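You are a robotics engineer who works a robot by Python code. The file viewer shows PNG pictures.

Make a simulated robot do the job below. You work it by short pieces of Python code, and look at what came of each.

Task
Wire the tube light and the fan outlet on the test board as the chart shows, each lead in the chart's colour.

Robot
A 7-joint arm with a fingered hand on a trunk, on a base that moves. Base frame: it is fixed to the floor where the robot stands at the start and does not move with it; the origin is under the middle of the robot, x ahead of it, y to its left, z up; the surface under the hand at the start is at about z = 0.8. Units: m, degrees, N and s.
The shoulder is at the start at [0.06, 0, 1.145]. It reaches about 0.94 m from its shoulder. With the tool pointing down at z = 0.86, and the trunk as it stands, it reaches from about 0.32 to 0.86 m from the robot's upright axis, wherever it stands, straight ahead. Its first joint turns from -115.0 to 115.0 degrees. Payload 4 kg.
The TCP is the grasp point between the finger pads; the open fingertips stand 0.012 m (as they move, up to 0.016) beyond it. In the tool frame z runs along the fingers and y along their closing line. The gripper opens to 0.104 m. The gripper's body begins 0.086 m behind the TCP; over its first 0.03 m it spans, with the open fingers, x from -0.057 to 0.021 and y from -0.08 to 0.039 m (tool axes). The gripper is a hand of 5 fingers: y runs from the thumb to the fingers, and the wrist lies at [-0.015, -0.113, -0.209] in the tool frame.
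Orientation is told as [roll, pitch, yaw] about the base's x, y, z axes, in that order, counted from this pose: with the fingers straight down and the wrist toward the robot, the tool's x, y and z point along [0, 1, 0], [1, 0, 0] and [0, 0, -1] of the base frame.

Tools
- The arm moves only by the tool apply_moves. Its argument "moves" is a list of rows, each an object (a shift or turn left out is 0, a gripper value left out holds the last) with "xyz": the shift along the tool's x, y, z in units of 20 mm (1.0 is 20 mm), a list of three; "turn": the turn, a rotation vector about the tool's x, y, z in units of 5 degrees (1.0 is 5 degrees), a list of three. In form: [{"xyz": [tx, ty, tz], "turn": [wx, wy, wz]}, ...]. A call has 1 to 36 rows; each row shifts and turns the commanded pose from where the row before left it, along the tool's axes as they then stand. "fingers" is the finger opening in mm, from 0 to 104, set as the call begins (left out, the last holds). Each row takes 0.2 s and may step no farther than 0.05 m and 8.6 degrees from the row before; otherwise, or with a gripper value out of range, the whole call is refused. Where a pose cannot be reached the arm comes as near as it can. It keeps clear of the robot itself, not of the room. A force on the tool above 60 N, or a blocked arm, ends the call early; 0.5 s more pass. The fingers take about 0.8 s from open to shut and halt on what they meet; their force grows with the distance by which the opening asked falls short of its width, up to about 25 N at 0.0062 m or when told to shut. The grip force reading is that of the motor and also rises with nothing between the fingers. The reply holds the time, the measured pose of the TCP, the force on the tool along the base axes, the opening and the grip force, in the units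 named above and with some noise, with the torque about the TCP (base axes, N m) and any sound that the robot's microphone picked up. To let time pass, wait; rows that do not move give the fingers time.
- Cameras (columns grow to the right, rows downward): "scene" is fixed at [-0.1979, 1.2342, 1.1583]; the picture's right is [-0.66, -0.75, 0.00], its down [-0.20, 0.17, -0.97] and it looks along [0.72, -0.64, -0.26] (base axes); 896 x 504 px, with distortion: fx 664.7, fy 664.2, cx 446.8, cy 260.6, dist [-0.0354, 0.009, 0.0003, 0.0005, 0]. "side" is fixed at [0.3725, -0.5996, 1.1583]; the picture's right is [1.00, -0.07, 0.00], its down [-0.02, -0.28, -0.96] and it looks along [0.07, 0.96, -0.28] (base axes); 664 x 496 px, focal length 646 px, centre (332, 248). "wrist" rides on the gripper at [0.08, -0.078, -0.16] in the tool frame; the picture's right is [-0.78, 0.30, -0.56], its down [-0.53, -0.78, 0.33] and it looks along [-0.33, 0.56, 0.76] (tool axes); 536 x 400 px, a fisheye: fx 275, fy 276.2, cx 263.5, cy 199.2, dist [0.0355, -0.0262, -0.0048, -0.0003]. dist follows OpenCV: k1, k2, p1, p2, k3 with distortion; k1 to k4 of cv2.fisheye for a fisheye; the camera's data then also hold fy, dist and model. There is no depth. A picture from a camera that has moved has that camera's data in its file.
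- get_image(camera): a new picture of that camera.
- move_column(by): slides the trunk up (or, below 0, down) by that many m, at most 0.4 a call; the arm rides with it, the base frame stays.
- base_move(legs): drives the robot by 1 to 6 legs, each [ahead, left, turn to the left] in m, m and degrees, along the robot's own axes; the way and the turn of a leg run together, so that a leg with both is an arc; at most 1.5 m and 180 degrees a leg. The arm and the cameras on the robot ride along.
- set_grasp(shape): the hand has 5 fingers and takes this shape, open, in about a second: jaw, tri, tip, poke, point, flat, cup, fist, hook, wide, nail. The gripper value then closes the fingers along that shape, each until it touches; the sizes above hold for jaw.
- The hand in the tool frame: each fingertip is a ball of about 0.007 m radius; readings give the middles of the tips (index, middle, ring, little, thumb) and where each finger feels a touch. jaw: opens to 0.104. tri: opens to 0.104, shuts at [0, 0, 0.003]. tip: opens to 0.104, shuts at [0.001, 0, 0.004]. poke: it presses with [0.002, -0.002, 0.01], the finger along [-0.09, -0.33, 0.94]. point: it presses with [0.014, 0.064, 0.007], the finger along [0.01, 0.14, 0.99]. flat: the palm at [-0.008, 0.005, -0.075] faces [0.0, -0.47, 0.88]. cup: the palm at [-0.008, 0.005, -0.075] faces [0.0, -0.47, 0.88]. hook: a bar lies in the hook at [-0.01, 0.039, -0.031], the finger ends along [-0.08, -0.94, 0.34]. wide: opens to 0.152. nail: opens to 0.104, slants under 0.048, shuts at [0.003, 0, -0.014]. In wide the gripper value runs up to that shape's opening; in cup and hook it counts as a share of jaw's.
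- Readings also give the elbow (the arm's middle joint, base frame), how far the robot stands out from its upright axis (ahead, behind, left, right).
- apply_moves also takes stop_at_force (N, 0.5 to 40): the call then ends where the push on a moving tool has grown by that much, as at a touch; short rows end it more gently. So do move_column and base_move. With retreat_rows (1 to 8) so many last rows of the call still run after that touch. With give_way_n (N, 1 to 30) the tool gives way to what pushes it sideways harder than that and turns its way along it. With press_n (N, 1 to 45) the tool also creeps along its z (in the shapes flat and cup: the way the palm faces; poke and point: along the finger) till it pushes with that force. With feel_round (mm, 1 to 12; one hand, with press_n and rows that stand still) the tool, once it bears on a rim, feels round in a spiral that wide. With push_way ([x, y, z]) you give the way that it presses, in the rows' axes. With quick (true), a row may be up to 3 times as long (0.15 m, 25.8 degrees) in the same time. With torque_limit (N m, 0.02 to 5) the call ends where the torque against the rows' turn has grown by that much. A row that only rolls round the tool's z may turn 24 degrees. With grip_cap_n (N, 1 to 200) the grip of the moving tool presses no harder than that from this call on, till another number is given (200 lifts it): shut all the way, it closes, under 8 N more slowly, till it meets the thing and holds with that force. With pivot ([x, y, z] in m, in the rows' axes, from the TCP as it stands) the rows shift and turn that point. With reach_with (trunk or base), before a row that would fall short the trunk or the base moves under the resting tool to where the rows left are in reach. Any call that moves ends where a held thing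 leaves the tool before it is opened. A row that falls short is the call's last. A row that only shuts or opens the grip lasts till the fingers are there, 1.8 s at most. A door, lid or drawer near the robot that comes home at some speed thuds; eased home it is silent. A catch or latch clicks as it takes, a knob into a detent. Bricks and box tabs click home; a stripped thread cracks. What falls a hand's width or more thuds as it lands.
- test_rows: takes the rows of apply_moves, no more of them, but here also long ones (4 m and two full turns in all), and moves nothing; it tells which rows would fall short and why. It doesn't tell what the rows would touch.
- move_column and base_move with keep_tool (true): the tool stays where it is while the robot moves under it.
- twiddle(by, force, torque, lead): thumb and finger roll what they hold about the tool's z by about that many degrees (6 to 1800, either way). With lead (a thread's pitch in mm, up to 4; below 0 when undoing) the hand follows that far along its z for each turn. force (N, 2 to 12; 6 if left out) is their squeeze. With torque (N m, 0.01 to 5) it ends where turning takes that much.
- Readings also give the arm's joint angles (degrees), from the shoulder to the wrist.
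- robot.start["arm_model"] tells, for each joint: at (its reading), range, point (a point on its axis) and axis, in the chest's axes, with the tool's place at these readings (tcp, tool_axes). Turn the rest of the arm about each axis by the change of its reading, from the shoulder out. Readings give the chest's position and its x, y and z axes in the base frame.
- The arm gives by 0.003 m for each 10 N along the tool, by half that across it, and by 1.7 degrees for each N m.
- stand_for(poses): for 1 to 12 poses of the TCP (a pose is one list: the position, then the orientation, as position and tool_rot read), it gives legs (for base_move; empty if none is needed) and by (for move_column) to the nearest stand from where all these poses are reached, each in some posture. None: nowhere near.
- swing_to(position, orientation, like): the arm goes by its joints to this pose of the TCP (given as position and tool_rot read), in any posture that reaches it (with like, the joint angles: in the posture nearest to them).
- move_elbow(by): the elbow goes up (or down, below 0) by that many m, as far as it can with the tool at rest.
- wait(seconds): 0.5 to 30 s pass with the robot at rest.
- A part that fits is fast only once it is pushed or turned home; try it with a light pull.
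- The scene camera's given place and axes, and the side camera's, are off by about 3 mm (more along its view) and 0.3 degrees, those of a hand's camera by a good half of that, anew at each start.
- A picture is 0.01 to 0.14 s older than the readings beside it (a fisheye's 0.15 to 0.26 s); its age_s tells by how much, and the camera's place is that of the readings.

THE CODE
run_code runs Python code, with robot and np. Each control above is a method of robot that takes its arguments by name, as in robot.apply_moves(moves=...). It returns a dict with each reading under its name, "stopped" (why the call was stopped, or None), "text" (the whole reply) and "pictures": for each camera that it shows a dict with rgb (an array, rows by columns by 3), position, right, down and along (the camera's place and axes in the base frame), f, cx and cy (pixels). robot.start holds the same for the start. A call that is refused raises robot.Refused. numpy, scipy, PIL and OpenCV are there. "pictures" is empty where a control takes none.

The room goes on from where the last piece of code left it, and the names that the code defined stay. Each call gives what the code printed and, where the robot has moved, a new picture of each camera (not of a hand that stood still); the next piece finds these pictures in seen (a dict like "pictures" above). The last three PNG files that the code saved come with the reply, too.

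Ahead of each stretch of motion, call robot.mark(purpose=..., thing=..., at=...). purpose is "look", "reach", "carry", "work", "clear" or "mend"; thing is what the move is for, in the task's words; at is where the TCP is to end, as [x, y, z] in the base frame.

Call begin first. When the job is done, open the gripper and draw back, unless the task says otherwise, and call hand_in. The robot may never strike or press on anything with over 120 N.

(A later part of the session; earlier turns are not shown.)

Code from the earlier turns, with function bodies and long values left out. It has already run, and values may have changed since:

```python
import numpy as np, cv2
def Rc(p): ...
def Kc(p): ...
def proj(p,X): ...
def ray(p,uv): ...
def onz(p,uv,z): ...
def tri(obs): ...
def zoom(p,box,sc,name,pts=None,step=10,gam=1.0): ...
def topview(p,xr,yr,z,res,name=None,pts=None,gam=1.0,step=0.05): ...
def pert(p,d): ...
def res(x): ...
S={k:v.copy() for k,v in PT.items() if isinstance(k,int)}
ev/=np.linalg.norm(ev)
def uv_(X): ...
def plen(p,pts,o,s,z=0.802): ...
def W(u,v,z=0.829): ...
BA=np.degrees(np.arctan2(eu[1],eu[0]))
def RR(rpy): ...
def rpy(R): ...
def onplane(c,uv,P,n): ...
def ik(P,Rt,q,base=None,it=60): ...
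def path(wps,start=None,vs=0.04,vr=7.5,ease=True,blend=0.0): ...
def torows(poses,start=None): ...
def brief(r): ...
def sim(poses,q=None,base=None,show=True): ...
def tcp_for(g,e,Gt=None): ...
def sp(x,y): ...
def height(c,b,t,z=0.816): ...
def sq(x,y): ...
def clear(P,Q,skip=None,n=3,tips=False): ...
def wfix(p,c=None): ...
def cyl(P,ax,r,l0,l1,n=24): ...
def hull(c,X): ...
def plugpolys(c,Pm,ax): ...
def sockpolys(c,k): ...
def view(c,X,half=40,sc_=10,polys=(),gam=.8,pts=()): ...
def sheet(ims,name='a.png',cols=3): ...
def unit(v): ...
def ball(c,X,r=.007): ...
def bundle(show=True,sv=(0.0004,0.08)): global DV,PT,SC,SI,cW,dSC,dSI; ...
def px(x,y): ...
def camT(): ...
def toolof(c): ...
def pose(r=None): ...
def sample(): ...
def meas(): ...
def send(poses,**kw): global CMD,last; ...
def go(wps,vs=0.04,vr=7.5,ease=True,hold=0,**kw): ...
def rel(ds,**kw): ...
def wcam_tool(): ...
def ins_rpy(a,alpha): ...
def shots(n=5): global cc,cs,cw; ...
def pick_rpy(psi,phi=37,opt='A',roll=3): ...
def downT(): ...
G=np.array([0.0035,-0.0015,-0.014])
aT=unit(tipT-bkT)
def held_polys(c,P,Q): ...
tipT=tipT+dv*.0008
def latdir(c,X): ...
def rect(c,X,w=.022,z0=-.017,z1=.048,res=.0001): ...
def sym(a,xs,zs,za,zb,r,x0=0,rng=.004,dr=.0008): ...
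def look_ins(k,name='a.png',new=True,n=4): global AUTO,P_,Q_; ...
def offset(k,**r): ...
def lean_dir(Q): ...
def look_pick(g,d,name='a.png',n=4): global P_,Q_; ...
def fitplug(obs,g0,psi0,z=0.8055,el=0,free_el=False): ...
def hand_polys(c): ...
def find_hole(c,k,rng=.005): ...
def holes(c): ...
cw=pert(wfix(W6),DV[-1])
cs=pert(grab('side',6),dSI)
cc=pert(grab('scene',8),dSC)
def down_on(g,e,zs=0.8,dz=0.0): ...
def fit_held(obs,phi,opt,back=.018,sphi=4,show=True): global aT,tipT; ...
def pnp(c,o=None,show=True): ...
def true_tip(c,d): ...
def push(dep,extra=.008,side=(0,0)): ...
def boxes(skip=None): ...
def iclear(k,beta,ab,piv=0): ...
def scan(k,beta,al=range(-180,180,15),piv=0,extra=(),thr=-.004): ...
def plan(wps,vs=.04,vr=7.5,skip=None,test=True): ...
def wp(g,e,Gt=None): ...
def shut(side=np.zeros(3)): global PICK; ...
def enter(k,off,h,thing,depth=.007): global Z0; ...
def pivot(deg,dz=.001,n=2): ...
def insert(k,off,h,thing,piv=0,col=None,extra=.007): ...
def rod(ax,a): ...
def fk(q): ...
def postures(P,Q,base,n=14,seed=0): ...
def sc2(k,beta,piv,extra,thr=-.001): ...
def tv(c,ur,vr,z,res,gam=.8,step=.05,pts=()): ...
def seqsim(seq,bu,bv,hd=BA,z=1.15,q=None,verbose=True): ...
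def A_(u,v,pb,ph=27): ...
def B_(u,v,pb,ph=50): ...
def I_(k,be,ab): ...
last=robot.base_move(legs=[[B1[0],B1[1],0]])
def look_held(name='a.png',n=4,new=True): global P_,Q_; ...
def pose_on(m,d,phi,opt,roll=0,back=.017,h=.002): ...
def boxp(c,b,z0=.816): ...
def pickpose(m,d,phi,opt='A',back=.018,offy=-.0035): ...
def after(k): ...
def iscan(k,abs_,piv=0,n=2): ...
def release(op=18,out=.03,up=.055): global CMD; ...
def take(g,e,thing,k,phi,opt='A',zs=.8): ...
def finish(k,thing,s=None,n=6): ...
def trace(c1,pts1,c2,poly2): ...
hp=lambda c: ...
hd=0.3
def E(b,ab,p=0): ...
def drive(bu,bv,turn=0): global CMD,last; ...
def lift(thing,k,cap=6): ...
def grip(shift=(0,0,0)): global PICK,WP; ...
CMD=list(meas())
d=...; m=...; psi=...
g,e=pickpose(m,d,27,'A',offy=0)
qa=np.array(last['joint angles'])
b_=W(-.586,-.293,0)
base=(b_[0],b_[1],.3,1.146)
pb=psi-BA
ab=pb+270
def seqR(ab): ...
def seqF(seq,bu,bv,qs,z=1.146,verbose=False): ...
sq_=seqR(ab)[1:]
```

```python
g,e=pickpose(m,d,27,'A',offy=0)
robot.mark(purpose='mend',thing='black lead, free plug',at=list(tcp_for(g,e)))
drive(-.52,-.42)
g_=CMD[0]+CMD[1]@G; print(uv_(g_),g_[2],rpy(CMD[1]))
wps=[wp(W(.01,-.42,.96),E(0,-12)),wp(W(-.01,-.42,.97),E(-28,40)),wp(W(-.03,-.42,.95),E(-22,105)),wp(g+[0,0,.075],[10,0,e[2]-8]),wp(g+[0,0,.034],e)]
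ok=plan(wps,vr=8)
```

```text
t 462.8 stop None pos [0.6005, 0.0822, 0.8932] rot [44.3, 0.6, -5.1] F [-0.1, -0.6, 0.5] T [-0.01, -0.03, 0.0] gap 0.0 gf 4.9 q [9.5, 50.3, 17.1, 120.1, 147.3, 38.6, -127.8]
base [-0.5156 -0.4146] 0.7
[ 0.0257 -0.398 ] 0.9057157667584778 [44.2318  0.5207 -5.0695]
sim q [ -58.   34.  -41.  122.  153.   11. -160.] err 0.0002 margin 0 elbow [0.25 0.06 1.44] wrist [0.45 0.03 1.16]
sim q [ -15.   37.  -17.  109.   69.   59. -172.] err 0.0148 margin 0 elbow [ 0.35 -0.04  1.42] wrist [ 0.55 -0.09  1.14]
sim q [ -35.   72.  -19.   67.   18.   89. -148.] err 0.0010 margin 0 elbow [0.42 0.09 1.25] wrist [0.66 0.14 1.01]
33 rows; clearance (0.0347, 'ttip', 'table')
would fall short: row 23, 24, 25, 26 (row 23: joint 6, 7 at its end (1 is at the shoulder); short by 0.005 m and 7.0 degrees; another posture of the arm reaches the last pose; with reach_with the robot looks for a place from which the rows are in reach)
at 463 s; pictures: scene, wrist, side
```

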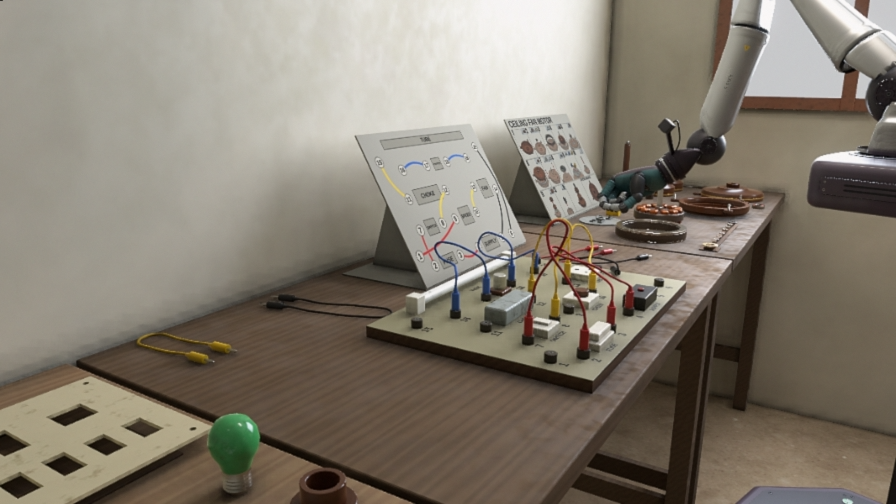

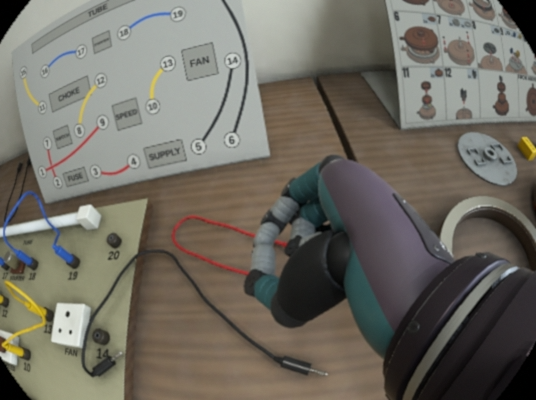

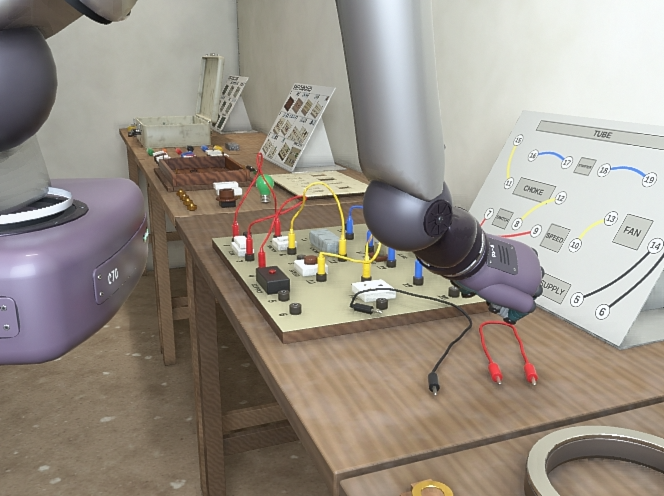

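```python
def jpath(q1,q2,n=40,show=True):
    C=np.array(last['chest position']); CA=np.array(last['chest axes']).T; out=[]
    for s_ in np.linspace(0,1,n):
        x,Rm,pts,_=fk(q1+(q2-q1)*s_); P=CA@x+C; Q=CA@Rm; c_=clear(P,Q,n=1)[0]; out.append((s_,P,c_))
    if show:
        for s_,P,c_ in out[::4]+[out[-1]]: print('%.2f'%s_,np.round(uv_(P),2),P[2].round(2),c_)
    return min(o[2] for o in out)
qa=np.array(last['joint angles'])
for dz in (.05,.12):
    for qs in ((-43,82,-36,62,-146,-93,24),):
        Pt,Qt=tcp_for(g+[0,0,dz],e),RR(e); qt,er,_=ik(Pt,Qt,np.array(qs,float),it=200); print(dz,qt.round(0),er); print(jpath(qa,qt))
eM=E(-25,90); 
Pt,Qt=tcp_for(W(-.03,-.42,.97),eM),RR(eM); qt,er,_=ik(Pt,Qt,np.array([-30,50,-20,100,-70,-50,-20.]),it=200); print(qt.round(0),er); print(jpath(qa,qt))
```

```text
0.05 [ -45.   75.  -38.   68. -148.  -95.   23.] 3.270062577283899e-05
0.00 [ 0.03 -0.39] 0.9 (0.0848, 'litPIP', 'table')
0.10 [-0.02 -0.38] 0.84 (0.0336, 'ringPIP', 'table')
0.21 [-0.05 -0.43] 0.78 (-0.009, 'ringPIP', 'table')
0.31 [-0.02 -0.51] 0.77 (-0.0097, 'idxPIP-idxMCP0', 'table')
0.41 [ 0.07 -0.56] 0.79 (-0.0085, 'idxDIP-idxPIP0', 'table')
0.51 [ 0.16 -0.54] 0.83 (0.0277, 'idxDIP', 'table')
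0.62 [ 0.21 -0.44] 0.86 (0.0145, 'idxDIP', 'chart0')
0.72 [ 0.18 -0.33] 0.85 (0.0442, 'ttip', 'chart0')
0.82 [ 0.09 -0.28] 0.81 (0.0173, 'itip', 'table')
0.92 [-0.01 -0.33] 0.81 (0.0124, 'ttip', 'table')
1.00 [-0.04 -0.41] 0.84 (0.0507, 'ttip', 'table')
(-0.0097, 'idxPIP-idxMCP0', 'table')
0.12 [ -46.   67.  -40.   71. -150. -100.   22.] 1.5202596861868668e-05
0.00 [ 0.03 -0.39] 0.9 (0.0848, 'litPIP', 'table')
0.10 [-0.02 -0.38] 0.84 (0.0369, 'ringPIP', 'table')
0.21 [-0.04 -0.44] 0.79 (-0.008, 'idxDIP', 'table')
0.31 [-0.01 -0.53] 0.78 (-0.0085, 'idxDIP-idxPIP0', 'table')
0.41 [ 0.08 -0.57] 0.82 (0.0141, 'thIP', 'ring')
0.51 [ 0.18 -0.54] 0.87 (0.0723, 'itip', 'table')
0.62 [ 0.22 -0.43] 0.91 (0.0311, 'idxDIP', 'chart1')
0.72 [ 0.19 -0.32] 0.9 (0.0654, 'thIP', 'chart1')
0.82 [ 0.09 -0.28] 0.87 (0.063, 'idxDIP', 'board')
0.92 [-0.01 -0.33] 0.87 (0.075, 'ttip', 'table')
1.00 [-0.04 -0.41] 0.91 (0.1207, 'ttip', 'table')
(-0.009, 'midPIP', 'table')
[ -26.   34.  -29.  115. -100.  -58.    6.] 1.4319584271197499e-05
0.00 [ 0.03 -0.39] 0.9 (0.0848, 'litPIP', 'table')
0.10 [-0.03 -0.38] 0.87 (0.0607, 'litPIP', 'table')
0.21 [-0.07 -0.41] 0.84 (0.0366, 'idxDIP', 'table')
0.31 [-0.09 -0.47] 0.82 (0.0204, 'idxDIP', 'table')
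0.41 [-0.08 -0.53] 0.83 (0.0284, 'idxDIP', 'table')
0.51 [-0.03 -0.58] 0.86 (0.0441, 'itip-idxDIP0', 'ring')
0.62 [ 0.02 -0.59] 0.9 (0.0827, 'itip', 'ring')
0.72 [ 0.06 -0.55] 0.94 (0.123, 'ttip', 'ring')
0.82 [ 0.07 -0.5 ] 0.96 (0.1552, 'thIP', 'ring')
0.92 [ 0.03 -0.44] 0.96 (0.1645, 'ttip', 'table')
1.00 [-0.02 -0.42] 0.96 (0.1629, 'ttip', 'table')
(0.02, 'idxDIP', 'table')
at 463 s; pictures: none, as the robot has not moved
```

```python
cands={
 'a':[wp(W(-.04,-.42,1.0),E(-5,-22,-8)),wp(W(-.05,-.42,1.0),E(-32,10,-10)),wp(W(-.05,-.42,.98),E(-35,70,-5)),wp(W(-.045,-.41,.93),E(-12,128)),wp(g+[0,0,.034],e)],
 'b':[wp(W(-.04,-.42,1.0),E(-10,-10,-15)),wp(W(-.05,-.42,.99),E(-35,45,-15)),wp(W(-.05,-.42,.97),E(-30,100,-5)),wp(W(-.045,-.41,.91),E(0,140)),wp(g+[0,0,.034],e)],
 'c':[wp(W(-.05,-.42,1.02),E(-10,-15,-10)),wp(W(-.06,-.42,1.0),E(-45,40,-5)),wp(W(-.05,-.42,.97),E(-45,110,0)),wp(W(-.045,-.41,.91),E(-10,148)),wp(g+[0,0,.034],e)],
}
for k_,w_ in cands.items():
    print(k_); plan(w_,vr=8)
```

```text
a
sim q [ -97.   54.  -74.  134.  155.   16. -134.] err 0.0002 margin 0 elbow [0.11 0.18 1.35] wrist [0.37 0.05 1.15]
sim q [ -57.   82.  -84.  115.  115.  115. -172.] err 0.0410 margin 0 elbow [0.33 0.19 1.19] wrist [ 0.52 -0.1   1.14]
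sim q [ -43.   76.  -34.   67.   31.   93. -156.] err 0.0801 margin 0 elbow [0.39 0.13 1.23] wrist [0.66 0.14 1.01]
35 rows; clearance (0.0347, 'ttip', 'table')
every row is in reach
b
sim q [ -91.   56.  -73.  139.  159.   37. -141.] err 0.0002 margin 0 elbow [0.14 0.19 1.34] wrist [0.36 0.01 1.14]
sim q [ -53.   79.  -81.  110.  106.  115. -172.] err 0.0793 margin 0 elbow [0.35 0.17 1.21] wrist [ 0.55 -0.11  1.14]
sim q [ -41.   75.  -31.   67.   28.   92. -154.] err 0.0890 margin 0 elbow [0.4  0.12 1.24] wrist [0.66 0.14 1.01]
34 rows; clearance (0.0347, 'ttip', 'table')
would fall short: row 22, 23, 24, 25, 26 (row 22: joint 6, 7 at its end (1 is at the shoulder); short by 0.005 m and 8.0 degrees; another posture of the arm reaches the last pose; with reach_with the robot looks for a place from which the rows are in reach)
c
sim q [-100.   54.  -77.  136.  156.   18. -143.] err 0.0002 margin 0 elbow [0.09 0.18 1.35] wrist [0.36 0.05 1.16]
sim q [ -52.   93.  -87.  119.  131.  115. -172.] err 0.2038 margin 0 elbow [0.36 0.17 1.13] wrist [ 0.5  -0.15  1.12]
sim q [ -26.   70.   -2.   67.    4.   88. -139.] err 0.2144 margin 0 elbow [0.44 0.04 1.26] wrist [0.66 0.14 1.01]
38 rows; clearance (0.0347, 'ttip', 'table')
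would fall short: row 23, 24, 25, 26, 27, 28, 29, 30 (row 23: joint 6, 7 at its end (1 is at the shoulder); short by 0.004 m and 8.0 degrees; another posture of the arm reaches the last pose; with reach_with the robot looks for a place from which the rows are in reach)
at 463 s; pictures: scene, wrist, side
```

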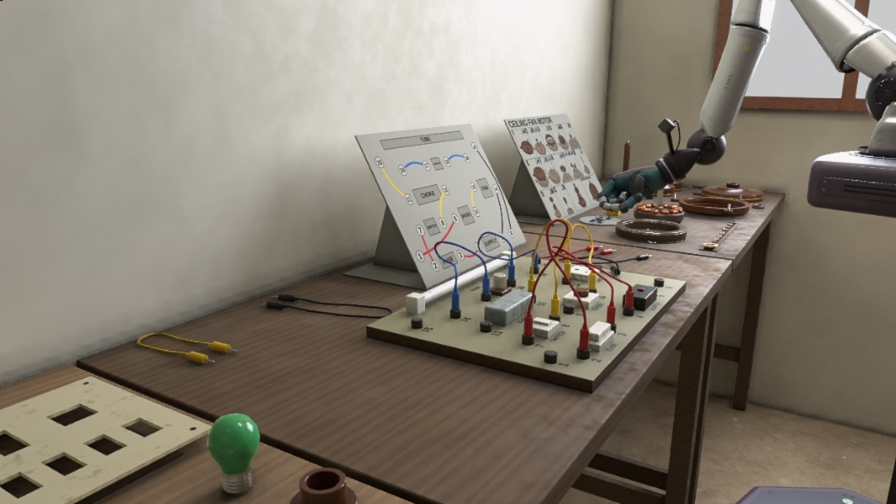

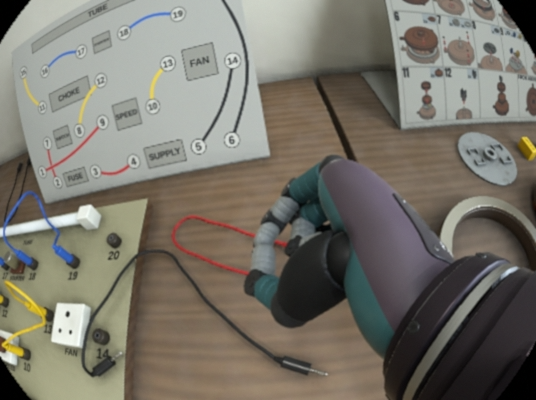

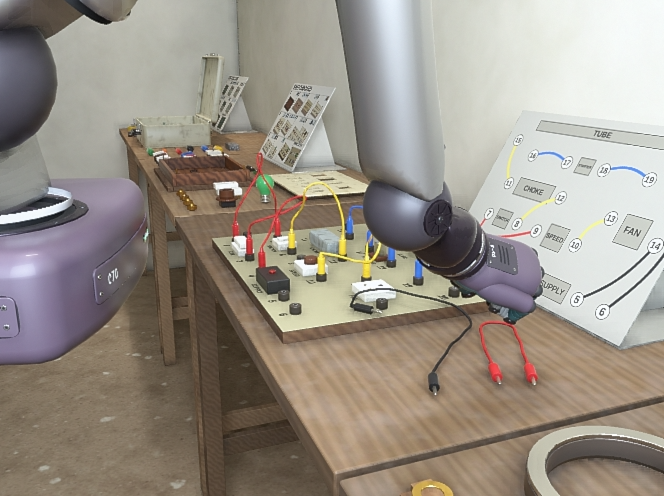

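```python
bu,bv=uv_(np.r_[last['robot x, y, heading'][:2],0]); hd=last['robot x, y, heading'][2]
qa=np.array(last['joint angles'])
sq_=[('mid',W(-.01,-.41,.93),E(22,60)),('pick',g,e),('tow',W(-.08,-.66,.98),E(10,140)),('back',W(-.06,-.4,.96),E(-35,135)),('14',)+I_(14,-63,135),('pick2',W(-.005,-.42,.8085),E(27,165)),('5',)+I_(5,-63,152),('R1',W(.038,-.406,.8085),E(27,152))]
seqsim(sq_,bu,bv,hd=hd,q=qa)
def testseq(sq_,vs=.12,vr=22):
    ps=[]; cur=tuple(CMD); idx=[]
    for nm,g_,e_ in sq_:
        p_=path([wp(g_,e_)],start=cur,vs=vs,vr=vr,ease=False); ps+=p_; cur=ps[-1]; idx.append((nm,len(ps)))
    print(idx); print(robot.test_rows(moves=torows(ps,start=tuple(CMD))[:36])['text'].split('\nfingertips')[0])
testseq(sq_[:7])
fit_held([],27,'A',back=.018,sphi=1,show=False); iscan(14,[125,135,145]); iscan(5,[145,152,160])
```

```text
mid [  8.  51.  14.  91.  39.  55. -94.] margin 26 err 0.000 elbow [-0.21 -0.54] 1.37
pick [ -17.   76.   11.   63.   -9.   86. -132.] margin 29 err 0.000 elbow [-0.12 -0.42] 1.23
tow [  17.   52.   10.   73.   -6.   94. -160.] margin 12 err 0.000 elbow [-0.23 -0.58] 1.37
back [  32.   49.   42.  105.   18.   55. -172.] margin 0 err 0.000 elbow [-0.28 -0.63] 1.38
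14 [  30.   98.   65.  100.  -15.   24. -172.] margin 0 err 0.000 elbow [-0.22 -0.68] 1.1
pick2 [ -12.   82.   26.   55.  -29.   94. -134.] margin 4 err 0.000 elbow [-0.11 -0.46] 1.2
5 [  21.   98.   62.  109.  -19.   23. -172.] margin 0 err 0.000 elbow [-0.18 -0.64] 1.1
R1 [ -15.   91.   25.   32.  -21.  104. -130.] margin 4 err 0.000 elbow [-0.11 -0.44] 1.15
[('mid', 4), ('pick', 9), ('tow', 12), ('back', 15), ('14', 17), ('pick2', 22), ('5', 27)]
every row is in reach
125 [-63.    0.  141.8] [(0.0065, 'itip-idxDIP0', 'fan'), (0.0192, 'ttip', 'board')] early [(0.0177, 'itip-idxDIP0', 'fan')]
135 [-63.    0.  151.8] [(0.0091, 'itip-idxDIP0', 'fan'), (0.0192, 'ttip', 'board')] early [(0.0192, 'itip-idxDIP0', 'fan')]
145 [-63.    0.  161.8] [(0.0123, 'itip-idxDIP0', 'fan'), (0.0192, 'ttip', 'board')] early [(0.0212, 'itip-idxDIP0', 'fan')]
145 [-63.    0.  161.8] [(0.0093, 'itip-idxDIP0', 'supply'), (0.0192, 'ttip', 'board')] early [(0.0166, 'itip-idxDIP0', 'supply')]
152 [-63.    0.  168.8] [(0.0121, 'itip-idxDIP0', 'supply'), (0.0192, 'ttip', 'board')] early [(0.0187, 'itip-idxDIP0', 'supply')]
160 [-63.    0.  176.8] [(0.0154, 'itip-idxDIP0', 'supply'), (0.0192, 'ttip', 'board')] early [(0.0212, 'itip-idxDIP0', 'supply')]
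at 463 s; pictures: scene, wrist, side
```

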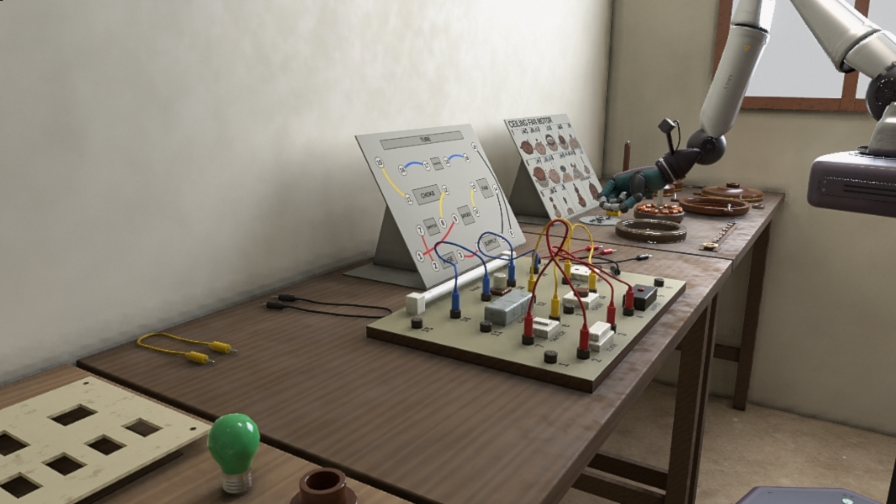

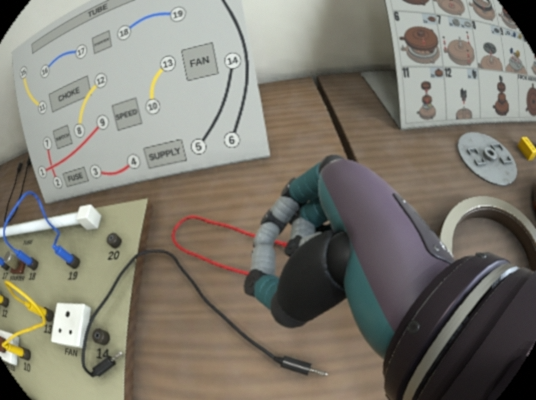

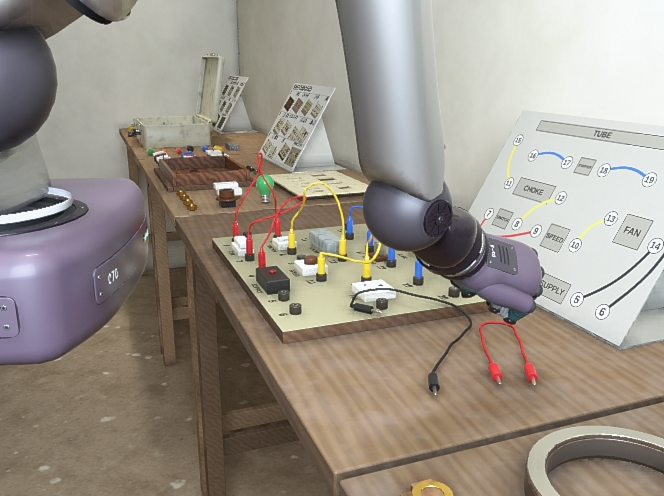

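```python
wps=[wp(W(-.0,-.405,.925),E(28,50)),wp(g+[0,0,.07],[26,0,e[2]-30]),wp(g+[0,0,.034],e)]
ok=plan(wps,vr=8)
if ok:
    robot.mark(purpose='reach',thing='black lead, free plug',at=list(tcp_for(g,e)))
    go(wps,vr=8,fingers=21); shots(1); look_pick(m,d)
```

```text
sim q [ 12.  50.  16.  98.  53.  44. -86.] err 0.0000 margin 23 elbow [ 0.41 -0.15  1.37] wrist [ 0.6  -0.09  1.09]
sim q [  -1.   61.   14.   75.   18.   77. -104.] err 0.0000 margin 38 elbow [ 0.45 -0.09  1.31] wrist [ 0.69 -0.    1.07]
sim q [ -16.   71.   14.   67.  -10.   88. -131.] err 0.0001 margin 27 elbow [ 0.46 -0.01  1.26] wrist [0.66 0.14 1.01]
24 rows; clearance (0.0347, 'ttip', 'table')
every row is in reach
t 468.0 stop None pos [0.5339, 0.0491, 0.8277] rot [26.8, -0.2, 170.9] F [0.0, 0.2, 0.1] T [0.01, 0.04, 0.0] gap 0.0204 gf 0.1 q [-16.1, 71.1, 14.4, 66.7, -10.0, 88.2, -130.5]
    joints allow a turn about the tool's z of: [210.0, -70.0]
    off cmd mm [ 1.2  1.3 -0.2] deg [ 0.23  0.14 -0.2 ]
at 468 s; pictures: scene, wrist, side, a.png
```

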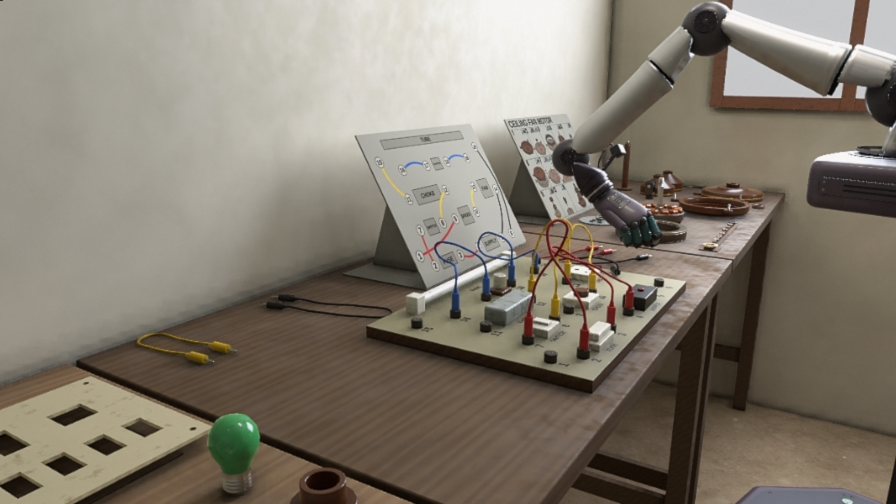

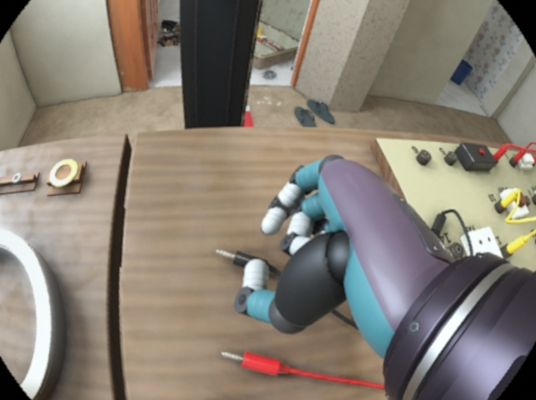

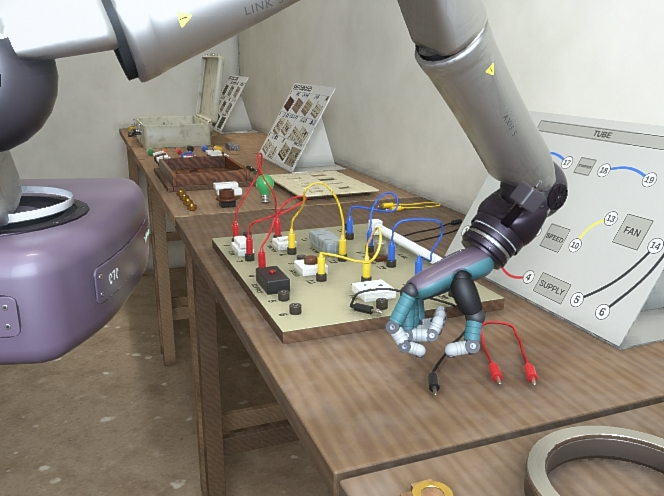

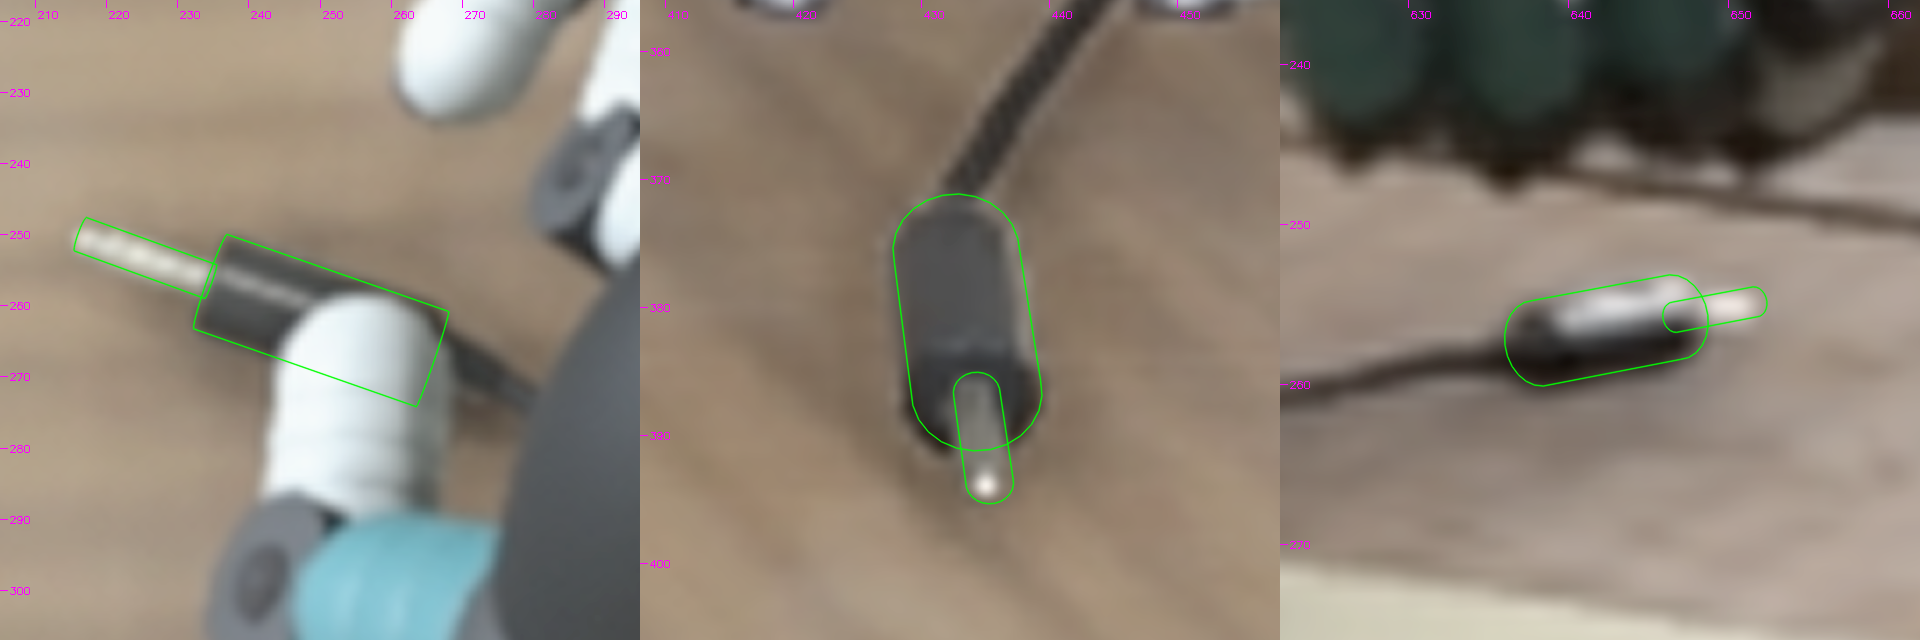

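```python
fit_held([],26,'A',back=.018,sphi=1,show=False); eI=ins_rpy(aT,136+BA); print(eI)
wps=[wp(W(-.055,-.48,.935),E(22,148)),wp(W(-.085,-.655,1.015),E(8,136)),wp(W(-.11,-.50,.99),E(-15,134)),wp(W(-.07,-.30,.94),E(-50,136)),wp(S[14]+[0,0,.035]-ev*.008,eI,tipT),wp(S[14]+[0,0,.011],eI,tipT)]
st=wp(g+[0,0,.034],e); ps=path(wps,start=(st[0],RR(st[1]))); print(len(ps),min(clear(*p_,skip=14,n=1)[0] for p_ in ps[1:]))
if plan(wps,skip=14):
    down_on(g,e)
    if np.linalg.norm(last['wrist_force'])<3.5:
        grip()
        if last['finger_gap']>.004:
            lift('black lead, first plug',14,cap=18)
            if last['finger_gap']>.004:
                go(wps); shots(1); look_ins(14,n=2)
```

```text
[-64.     0.   152.81]
23 (0.0358, 'itip-idxDIP0', 'fan')
sim q [  16.   47.   12.   76.   -5.   96. -153.] err 0.0000 margin 19 elbow [ 0.4  -0.17  1.38] wrist [ 0.69 -0.18  1.19]
sim q [  34.   44.   44.  112.   20.   53. -172.] err 0.0002 margin 0 elbow [ 0.35 -0.24  1.4 ] wrist [ 0.54 -0.09  1.14]
sim q [  30.   96.   66.  102.  -13.   25. -172.] err 0.0002 margin 0 elbow [ 0.45 -0.27  1.11] wrist [0.53 0.04 0.97]
23 rows; clearance (0.0358, 'itip-idxDIP0', 'fan')
every row is in reach
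t 469.4 stop None pos [0.5325, 0.0453, 0.7955] rot [27.2, 0.2, 171.2] F [-0.2, 0.7, -0.3] T [0.01, 0.0, -0.05] gap 0.0204 gf 0.1 q [-16.6, 75.2, 14.0, 64.7, -10.8, 86.0, -130.3]
    joints allow a turn about the tool's z of: [170.0, -70.0]
    off cmd mm [-0.5 -1.4  0.9] deg [-0.24 -0.15 -0.02]
t 470.1 stop None pos [0.5341, 0.0457, 0.7942] rot [27.2, 0.2, 171.2] F [-1.4, -0.5, 3.9] T [0.01, 0.02, 0.01] gap 0.0206 gf 0.0 q [-16.6, 75.5, 14.0, 64.4, -10.9, 86.1, -130.4]
    mean force: [-0.19, -0.39, 0.87]
    touch: [[-0.0027, 0.0211, -0.0077], -, -, -, [-0.0018, -0.0213, -0.0071]]
    joints allow a turn about the tool's z of: [170.0, -70.0]
t 471.8 stop None pos [0.534, 0.0455, 0.7937] rot [27.2, 0.2, 171.2] F [0.4, 1.1, 1.7] T [-0.02, 0.03, 0.01] gap 0.0079 gf 3.1 q [-16.5, 75.5, 14.0, 64.5, -10.9, 85.9, -130.4]
    mean force: [0.15, 0.07, 2.24]
    touch: [[0.0025, 0.0054, -0.0121], -, -, -, [0.0023, -0.0068, -0.0133]]
    joints allow a turn about the tool's z of: [170.0, -70.0]
G at pick [0.5353 0.0483 0.8076] [0.0021, 0.0097, -0.014] [0.0032, -0.0127, -0.0158]
t 472.9 stop None pos [0.5327, 0.0463, 0.8121] rot [27.2, 0.2, 171.2] F [0.0, 0.1, -0.1] T [0.0, 0.03, -0.03] gap 0.0078 gf 3.1 q [-16.3, 73.0, 14.3, 66.2, -10.7, 86.8, -130.1]
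    touch: [[0.0027, 0.0051, -0.0125], -, -, -, [0.0019, -0.0069, -0.0129]]
    joints allow a turn about the tool's z of: [200.0, -70.0]
    off cmd mm [ 0.   0.1 -1.4] deg [-0.1  -0.    0.04]
t 473.9 stop None pos [0.5326, 0.0451, 0.8294] rot [27.2, 0.2, 171.2] F [-0.5, 0.4, -0.8] T [0.0, 0.01, -0.01] gap 0.0054 gf 7.7 q [-16.0, 70.8, 14.6, 67.4, -10.5, 87.7, -130.0]
    touch: [[0.0034, 0.0042, -0.0129], -, -, -, [0.0021, -0.0065, -0.0127]]
    joints allow a turn about the tool's z of: [210.0, -70.0]
    off cmd mm [-0.3 -0.3  0.7] deg [ 0.04 -0.03  0.  ]
t 479.1 stop None pos [0.5072, 0.2553, 0.8707] rot [-64.0, -0.1, 153.0] F [0.0, -0.4, -1.1] T [0.02, 0.0, -0.01] gap 0.0044 gf 8.3 q [33.0, 104.0, 72.0, 102.1, -35.0, 28.3, -155.3]
    touch: [[0.0037, 0.0043, -0.0125], -, -, -, [0.0019, -0.0075, -0.0125]]
    joints allow a turn about the tool's z of: [10.0, -80.0]
    off cmd mm [-0.2 -1.   1.9] deg [0.07 0.17 0.2 ]
w socket -0.2  body -0.3 (pred -0.2)  pin -4.2 (pred -0.2) l [ 1.   -0.06]
s socket 3.8  body -0.7 (pred -0.0)  pin 0.1 (pred -0.1) l [ 0.99 -0.15]
c socket 1.3  body -2.6 (pred 0.8)  pin 0.8 (pred 0.8) l [-0.82 -0.58]
pred tip-socket mm [-0.3 -1.  12.9] axis [-0.003  0.001 -1.   ]
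at 479 s; pictures: scene, wrist, side, a.png
```

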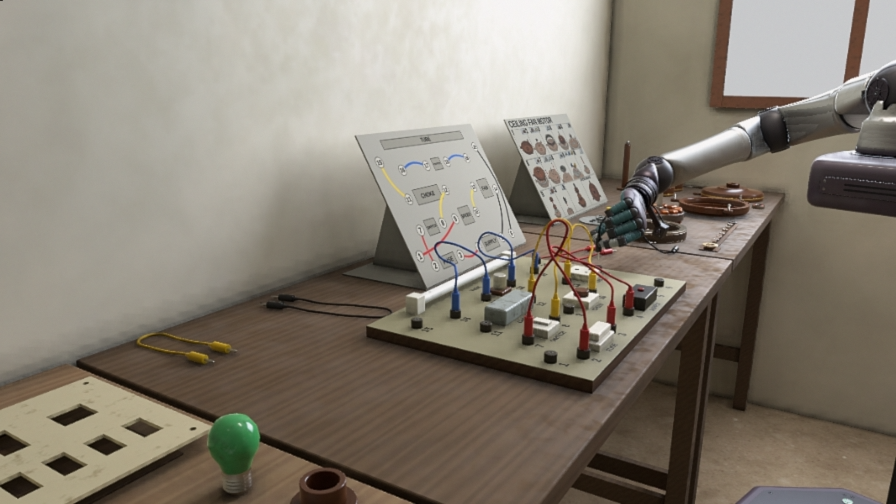

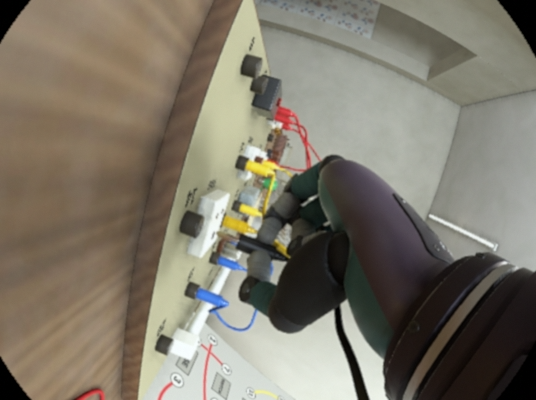

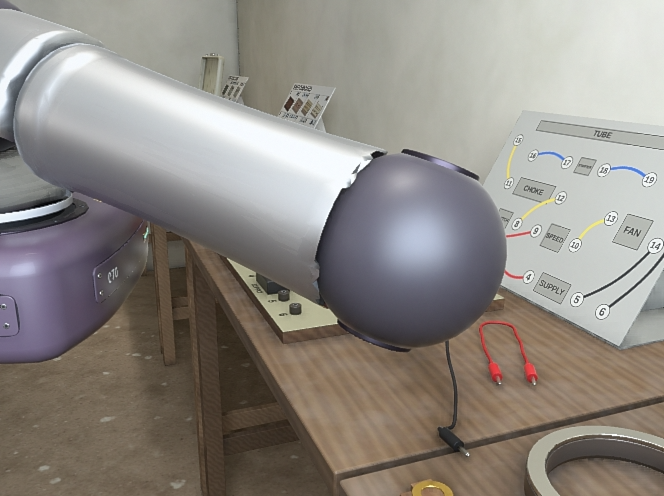

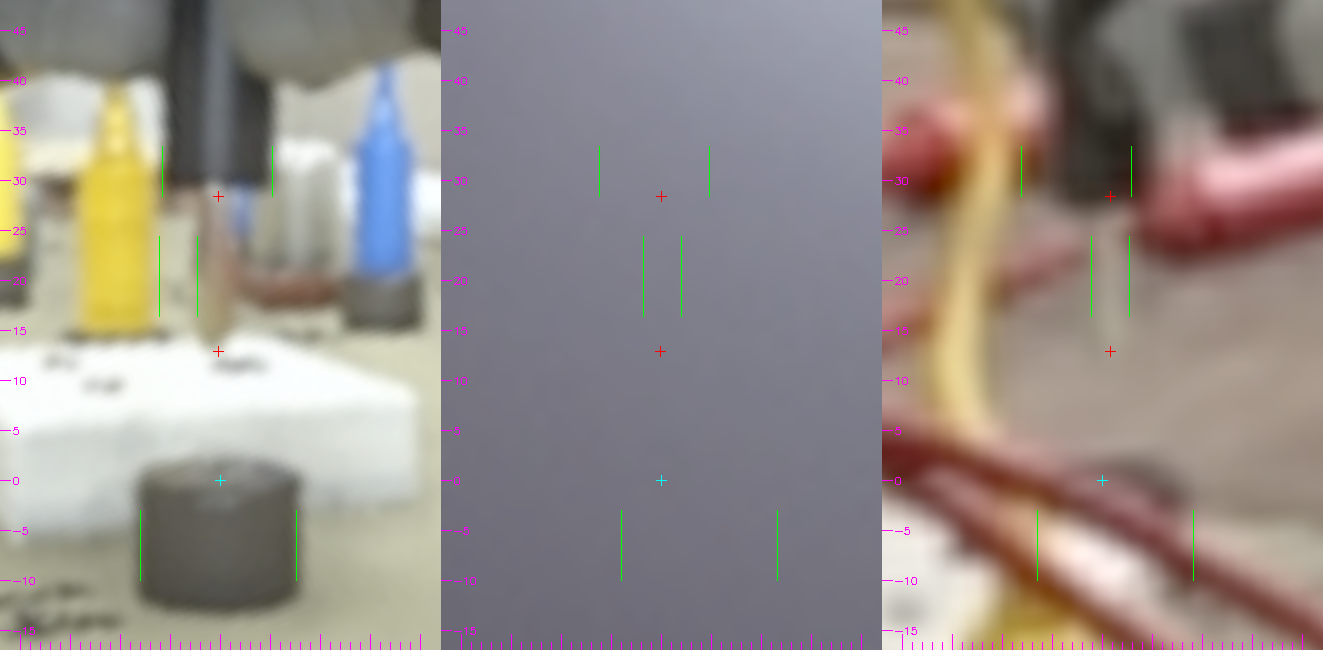

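```python
off=offset(14,w=-.6,c=.4)
ok=insert(14,off,.0132,'black plug into socket 14',extra=.008)
after(14)
```

```text
offset mm [-0.58 -0.14] resid [ 0.03  0.07 -0.05  0.13]
t 481.4 stop None pos [0.5073, 0.2552, 0.8497] rot [-63.9, -0.2, 153.1] F [-1.4, 0.1, 3.5] T [-0.04, -0.01, -0.03] gap 0.0043 gf 18.2 q [33.1, 107.4, 71.5, 100.2, -37.7, 29.3, -156.0]
    touch: [[0.003, 0.0037, -0.0103], -, -, -, [0.0021, -0.0065, -0.0111]]
    joints allow a turn about the tool's z of: [0.0, -70.0]
    off cmd mm [-1.1 -0.3 -0.8] deg [-0.05  0.1   0.23]
depth mm 8.7
t 484.0 stop stopped in row 10: the force on the tool changed by as much as was asked; the commanded pose now lies on the row's line, as far along as the tool got pos [0.5064, 0.2537, 0.8416] rot [-63.8, -0.2, 153.0] F [0.2, -0.6, 4.1] T [-0.01, 0.03, 0.0] gap 0.0044 gf 25.1 q [33.1, 108.4, 71.1, 99.4, -38.0, 29.5, -156.8]
    touch: [[0.0026, 0.0032, -0.0094], -, -, -, [0.0015, -0.0066, -0.0109]]
    joints allow a turn about the tool's z of: [0.0, -70.0]
    heard: snap
    stopped in row 10: the force on the tool changed by as much as was asked; the commanded pose now lies on the row's line, as far along as the tool got
depth mm 17.1
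SNAP
: 0.0044
grasp_force: 25.1
shape: nail
fingertips: [[0.0041, 0.0076, -0.0127], [-0.0091, -0.0018, -0.0586], [-0.0252, -0.0045, -0.0649], [-0.0373, -0.006, -0.0705], [0.0008, -0.0123, -0.0154]]
touch: [[0.0026, 0.0032, -0.0094], -, -, -, [0.0015, -0.0066, -0.0109]]
at 484 s; pictures: scene, wrist, side, a.png
```

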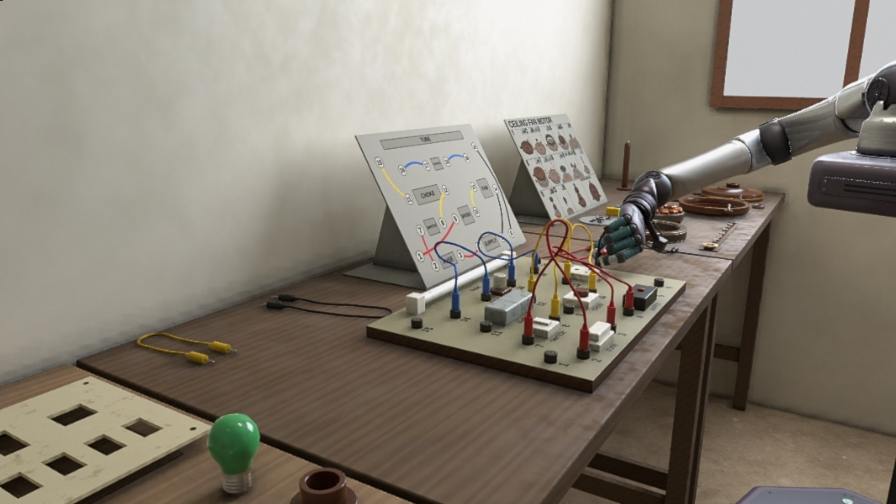

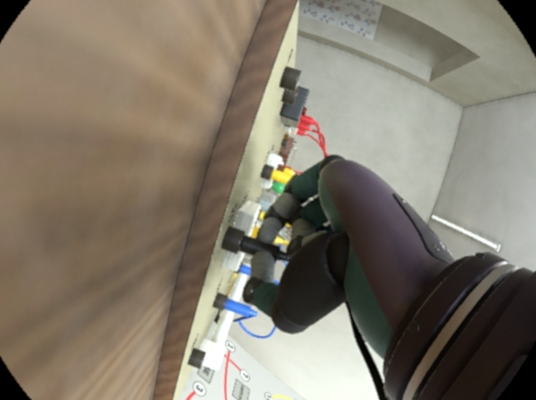

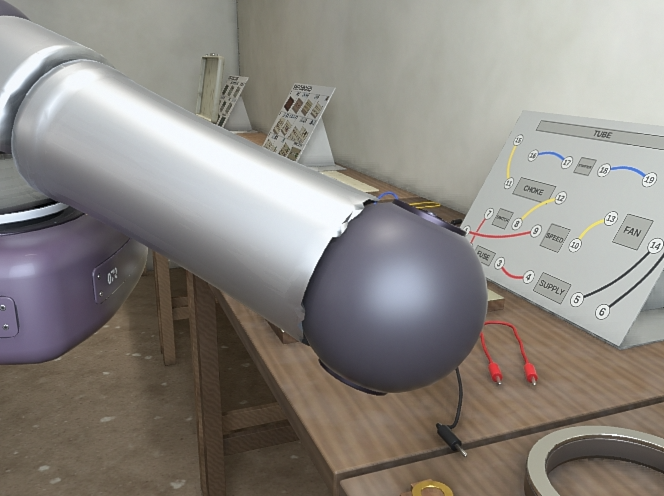

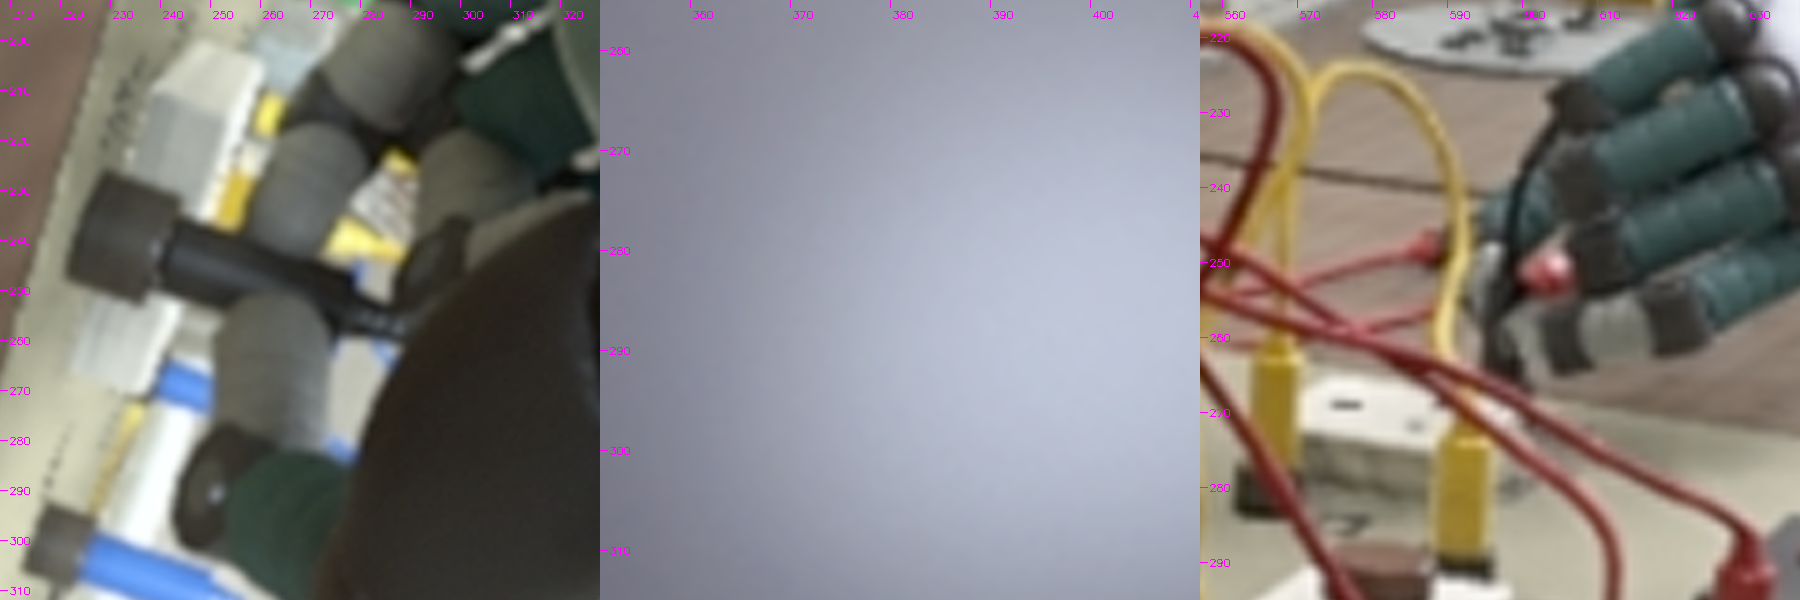

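```python
r=release(21,.075,.04)
shots(1); shots(3); P_,Q_=meas()
sheet([tv(cs,(-.2,.15),(-.62,-.2),.805,.0005),tv(cw,(-.2,.15),(-.62,-.2),.805,.0005)],'b.png')
sheet([view(cs,(452,440),30,10),view(cc,(672,252),30,10)],'a.png')
```

```text
t 487.3 stop None pos [0.4732, 0.1872, 0.8815] rot [-63.9, -0.3, 153.0] F [0.4, -0.1, 0.0] T [0.01, 0.01, 0.02] gap 0.0215 gf 0.0 q [46.4, 102.9, 69.4, 112.3, -37.7, 31.2, -155.6]
    joints allow a turn about the tool's z of: [10.0, -70.0]
    off cmd mm [ 0.7  0.2 -2. ] deg [ 0.17 -0.03  0.01]
at 487 s; pictures: scene, wrist, side, b.png, a.png
```

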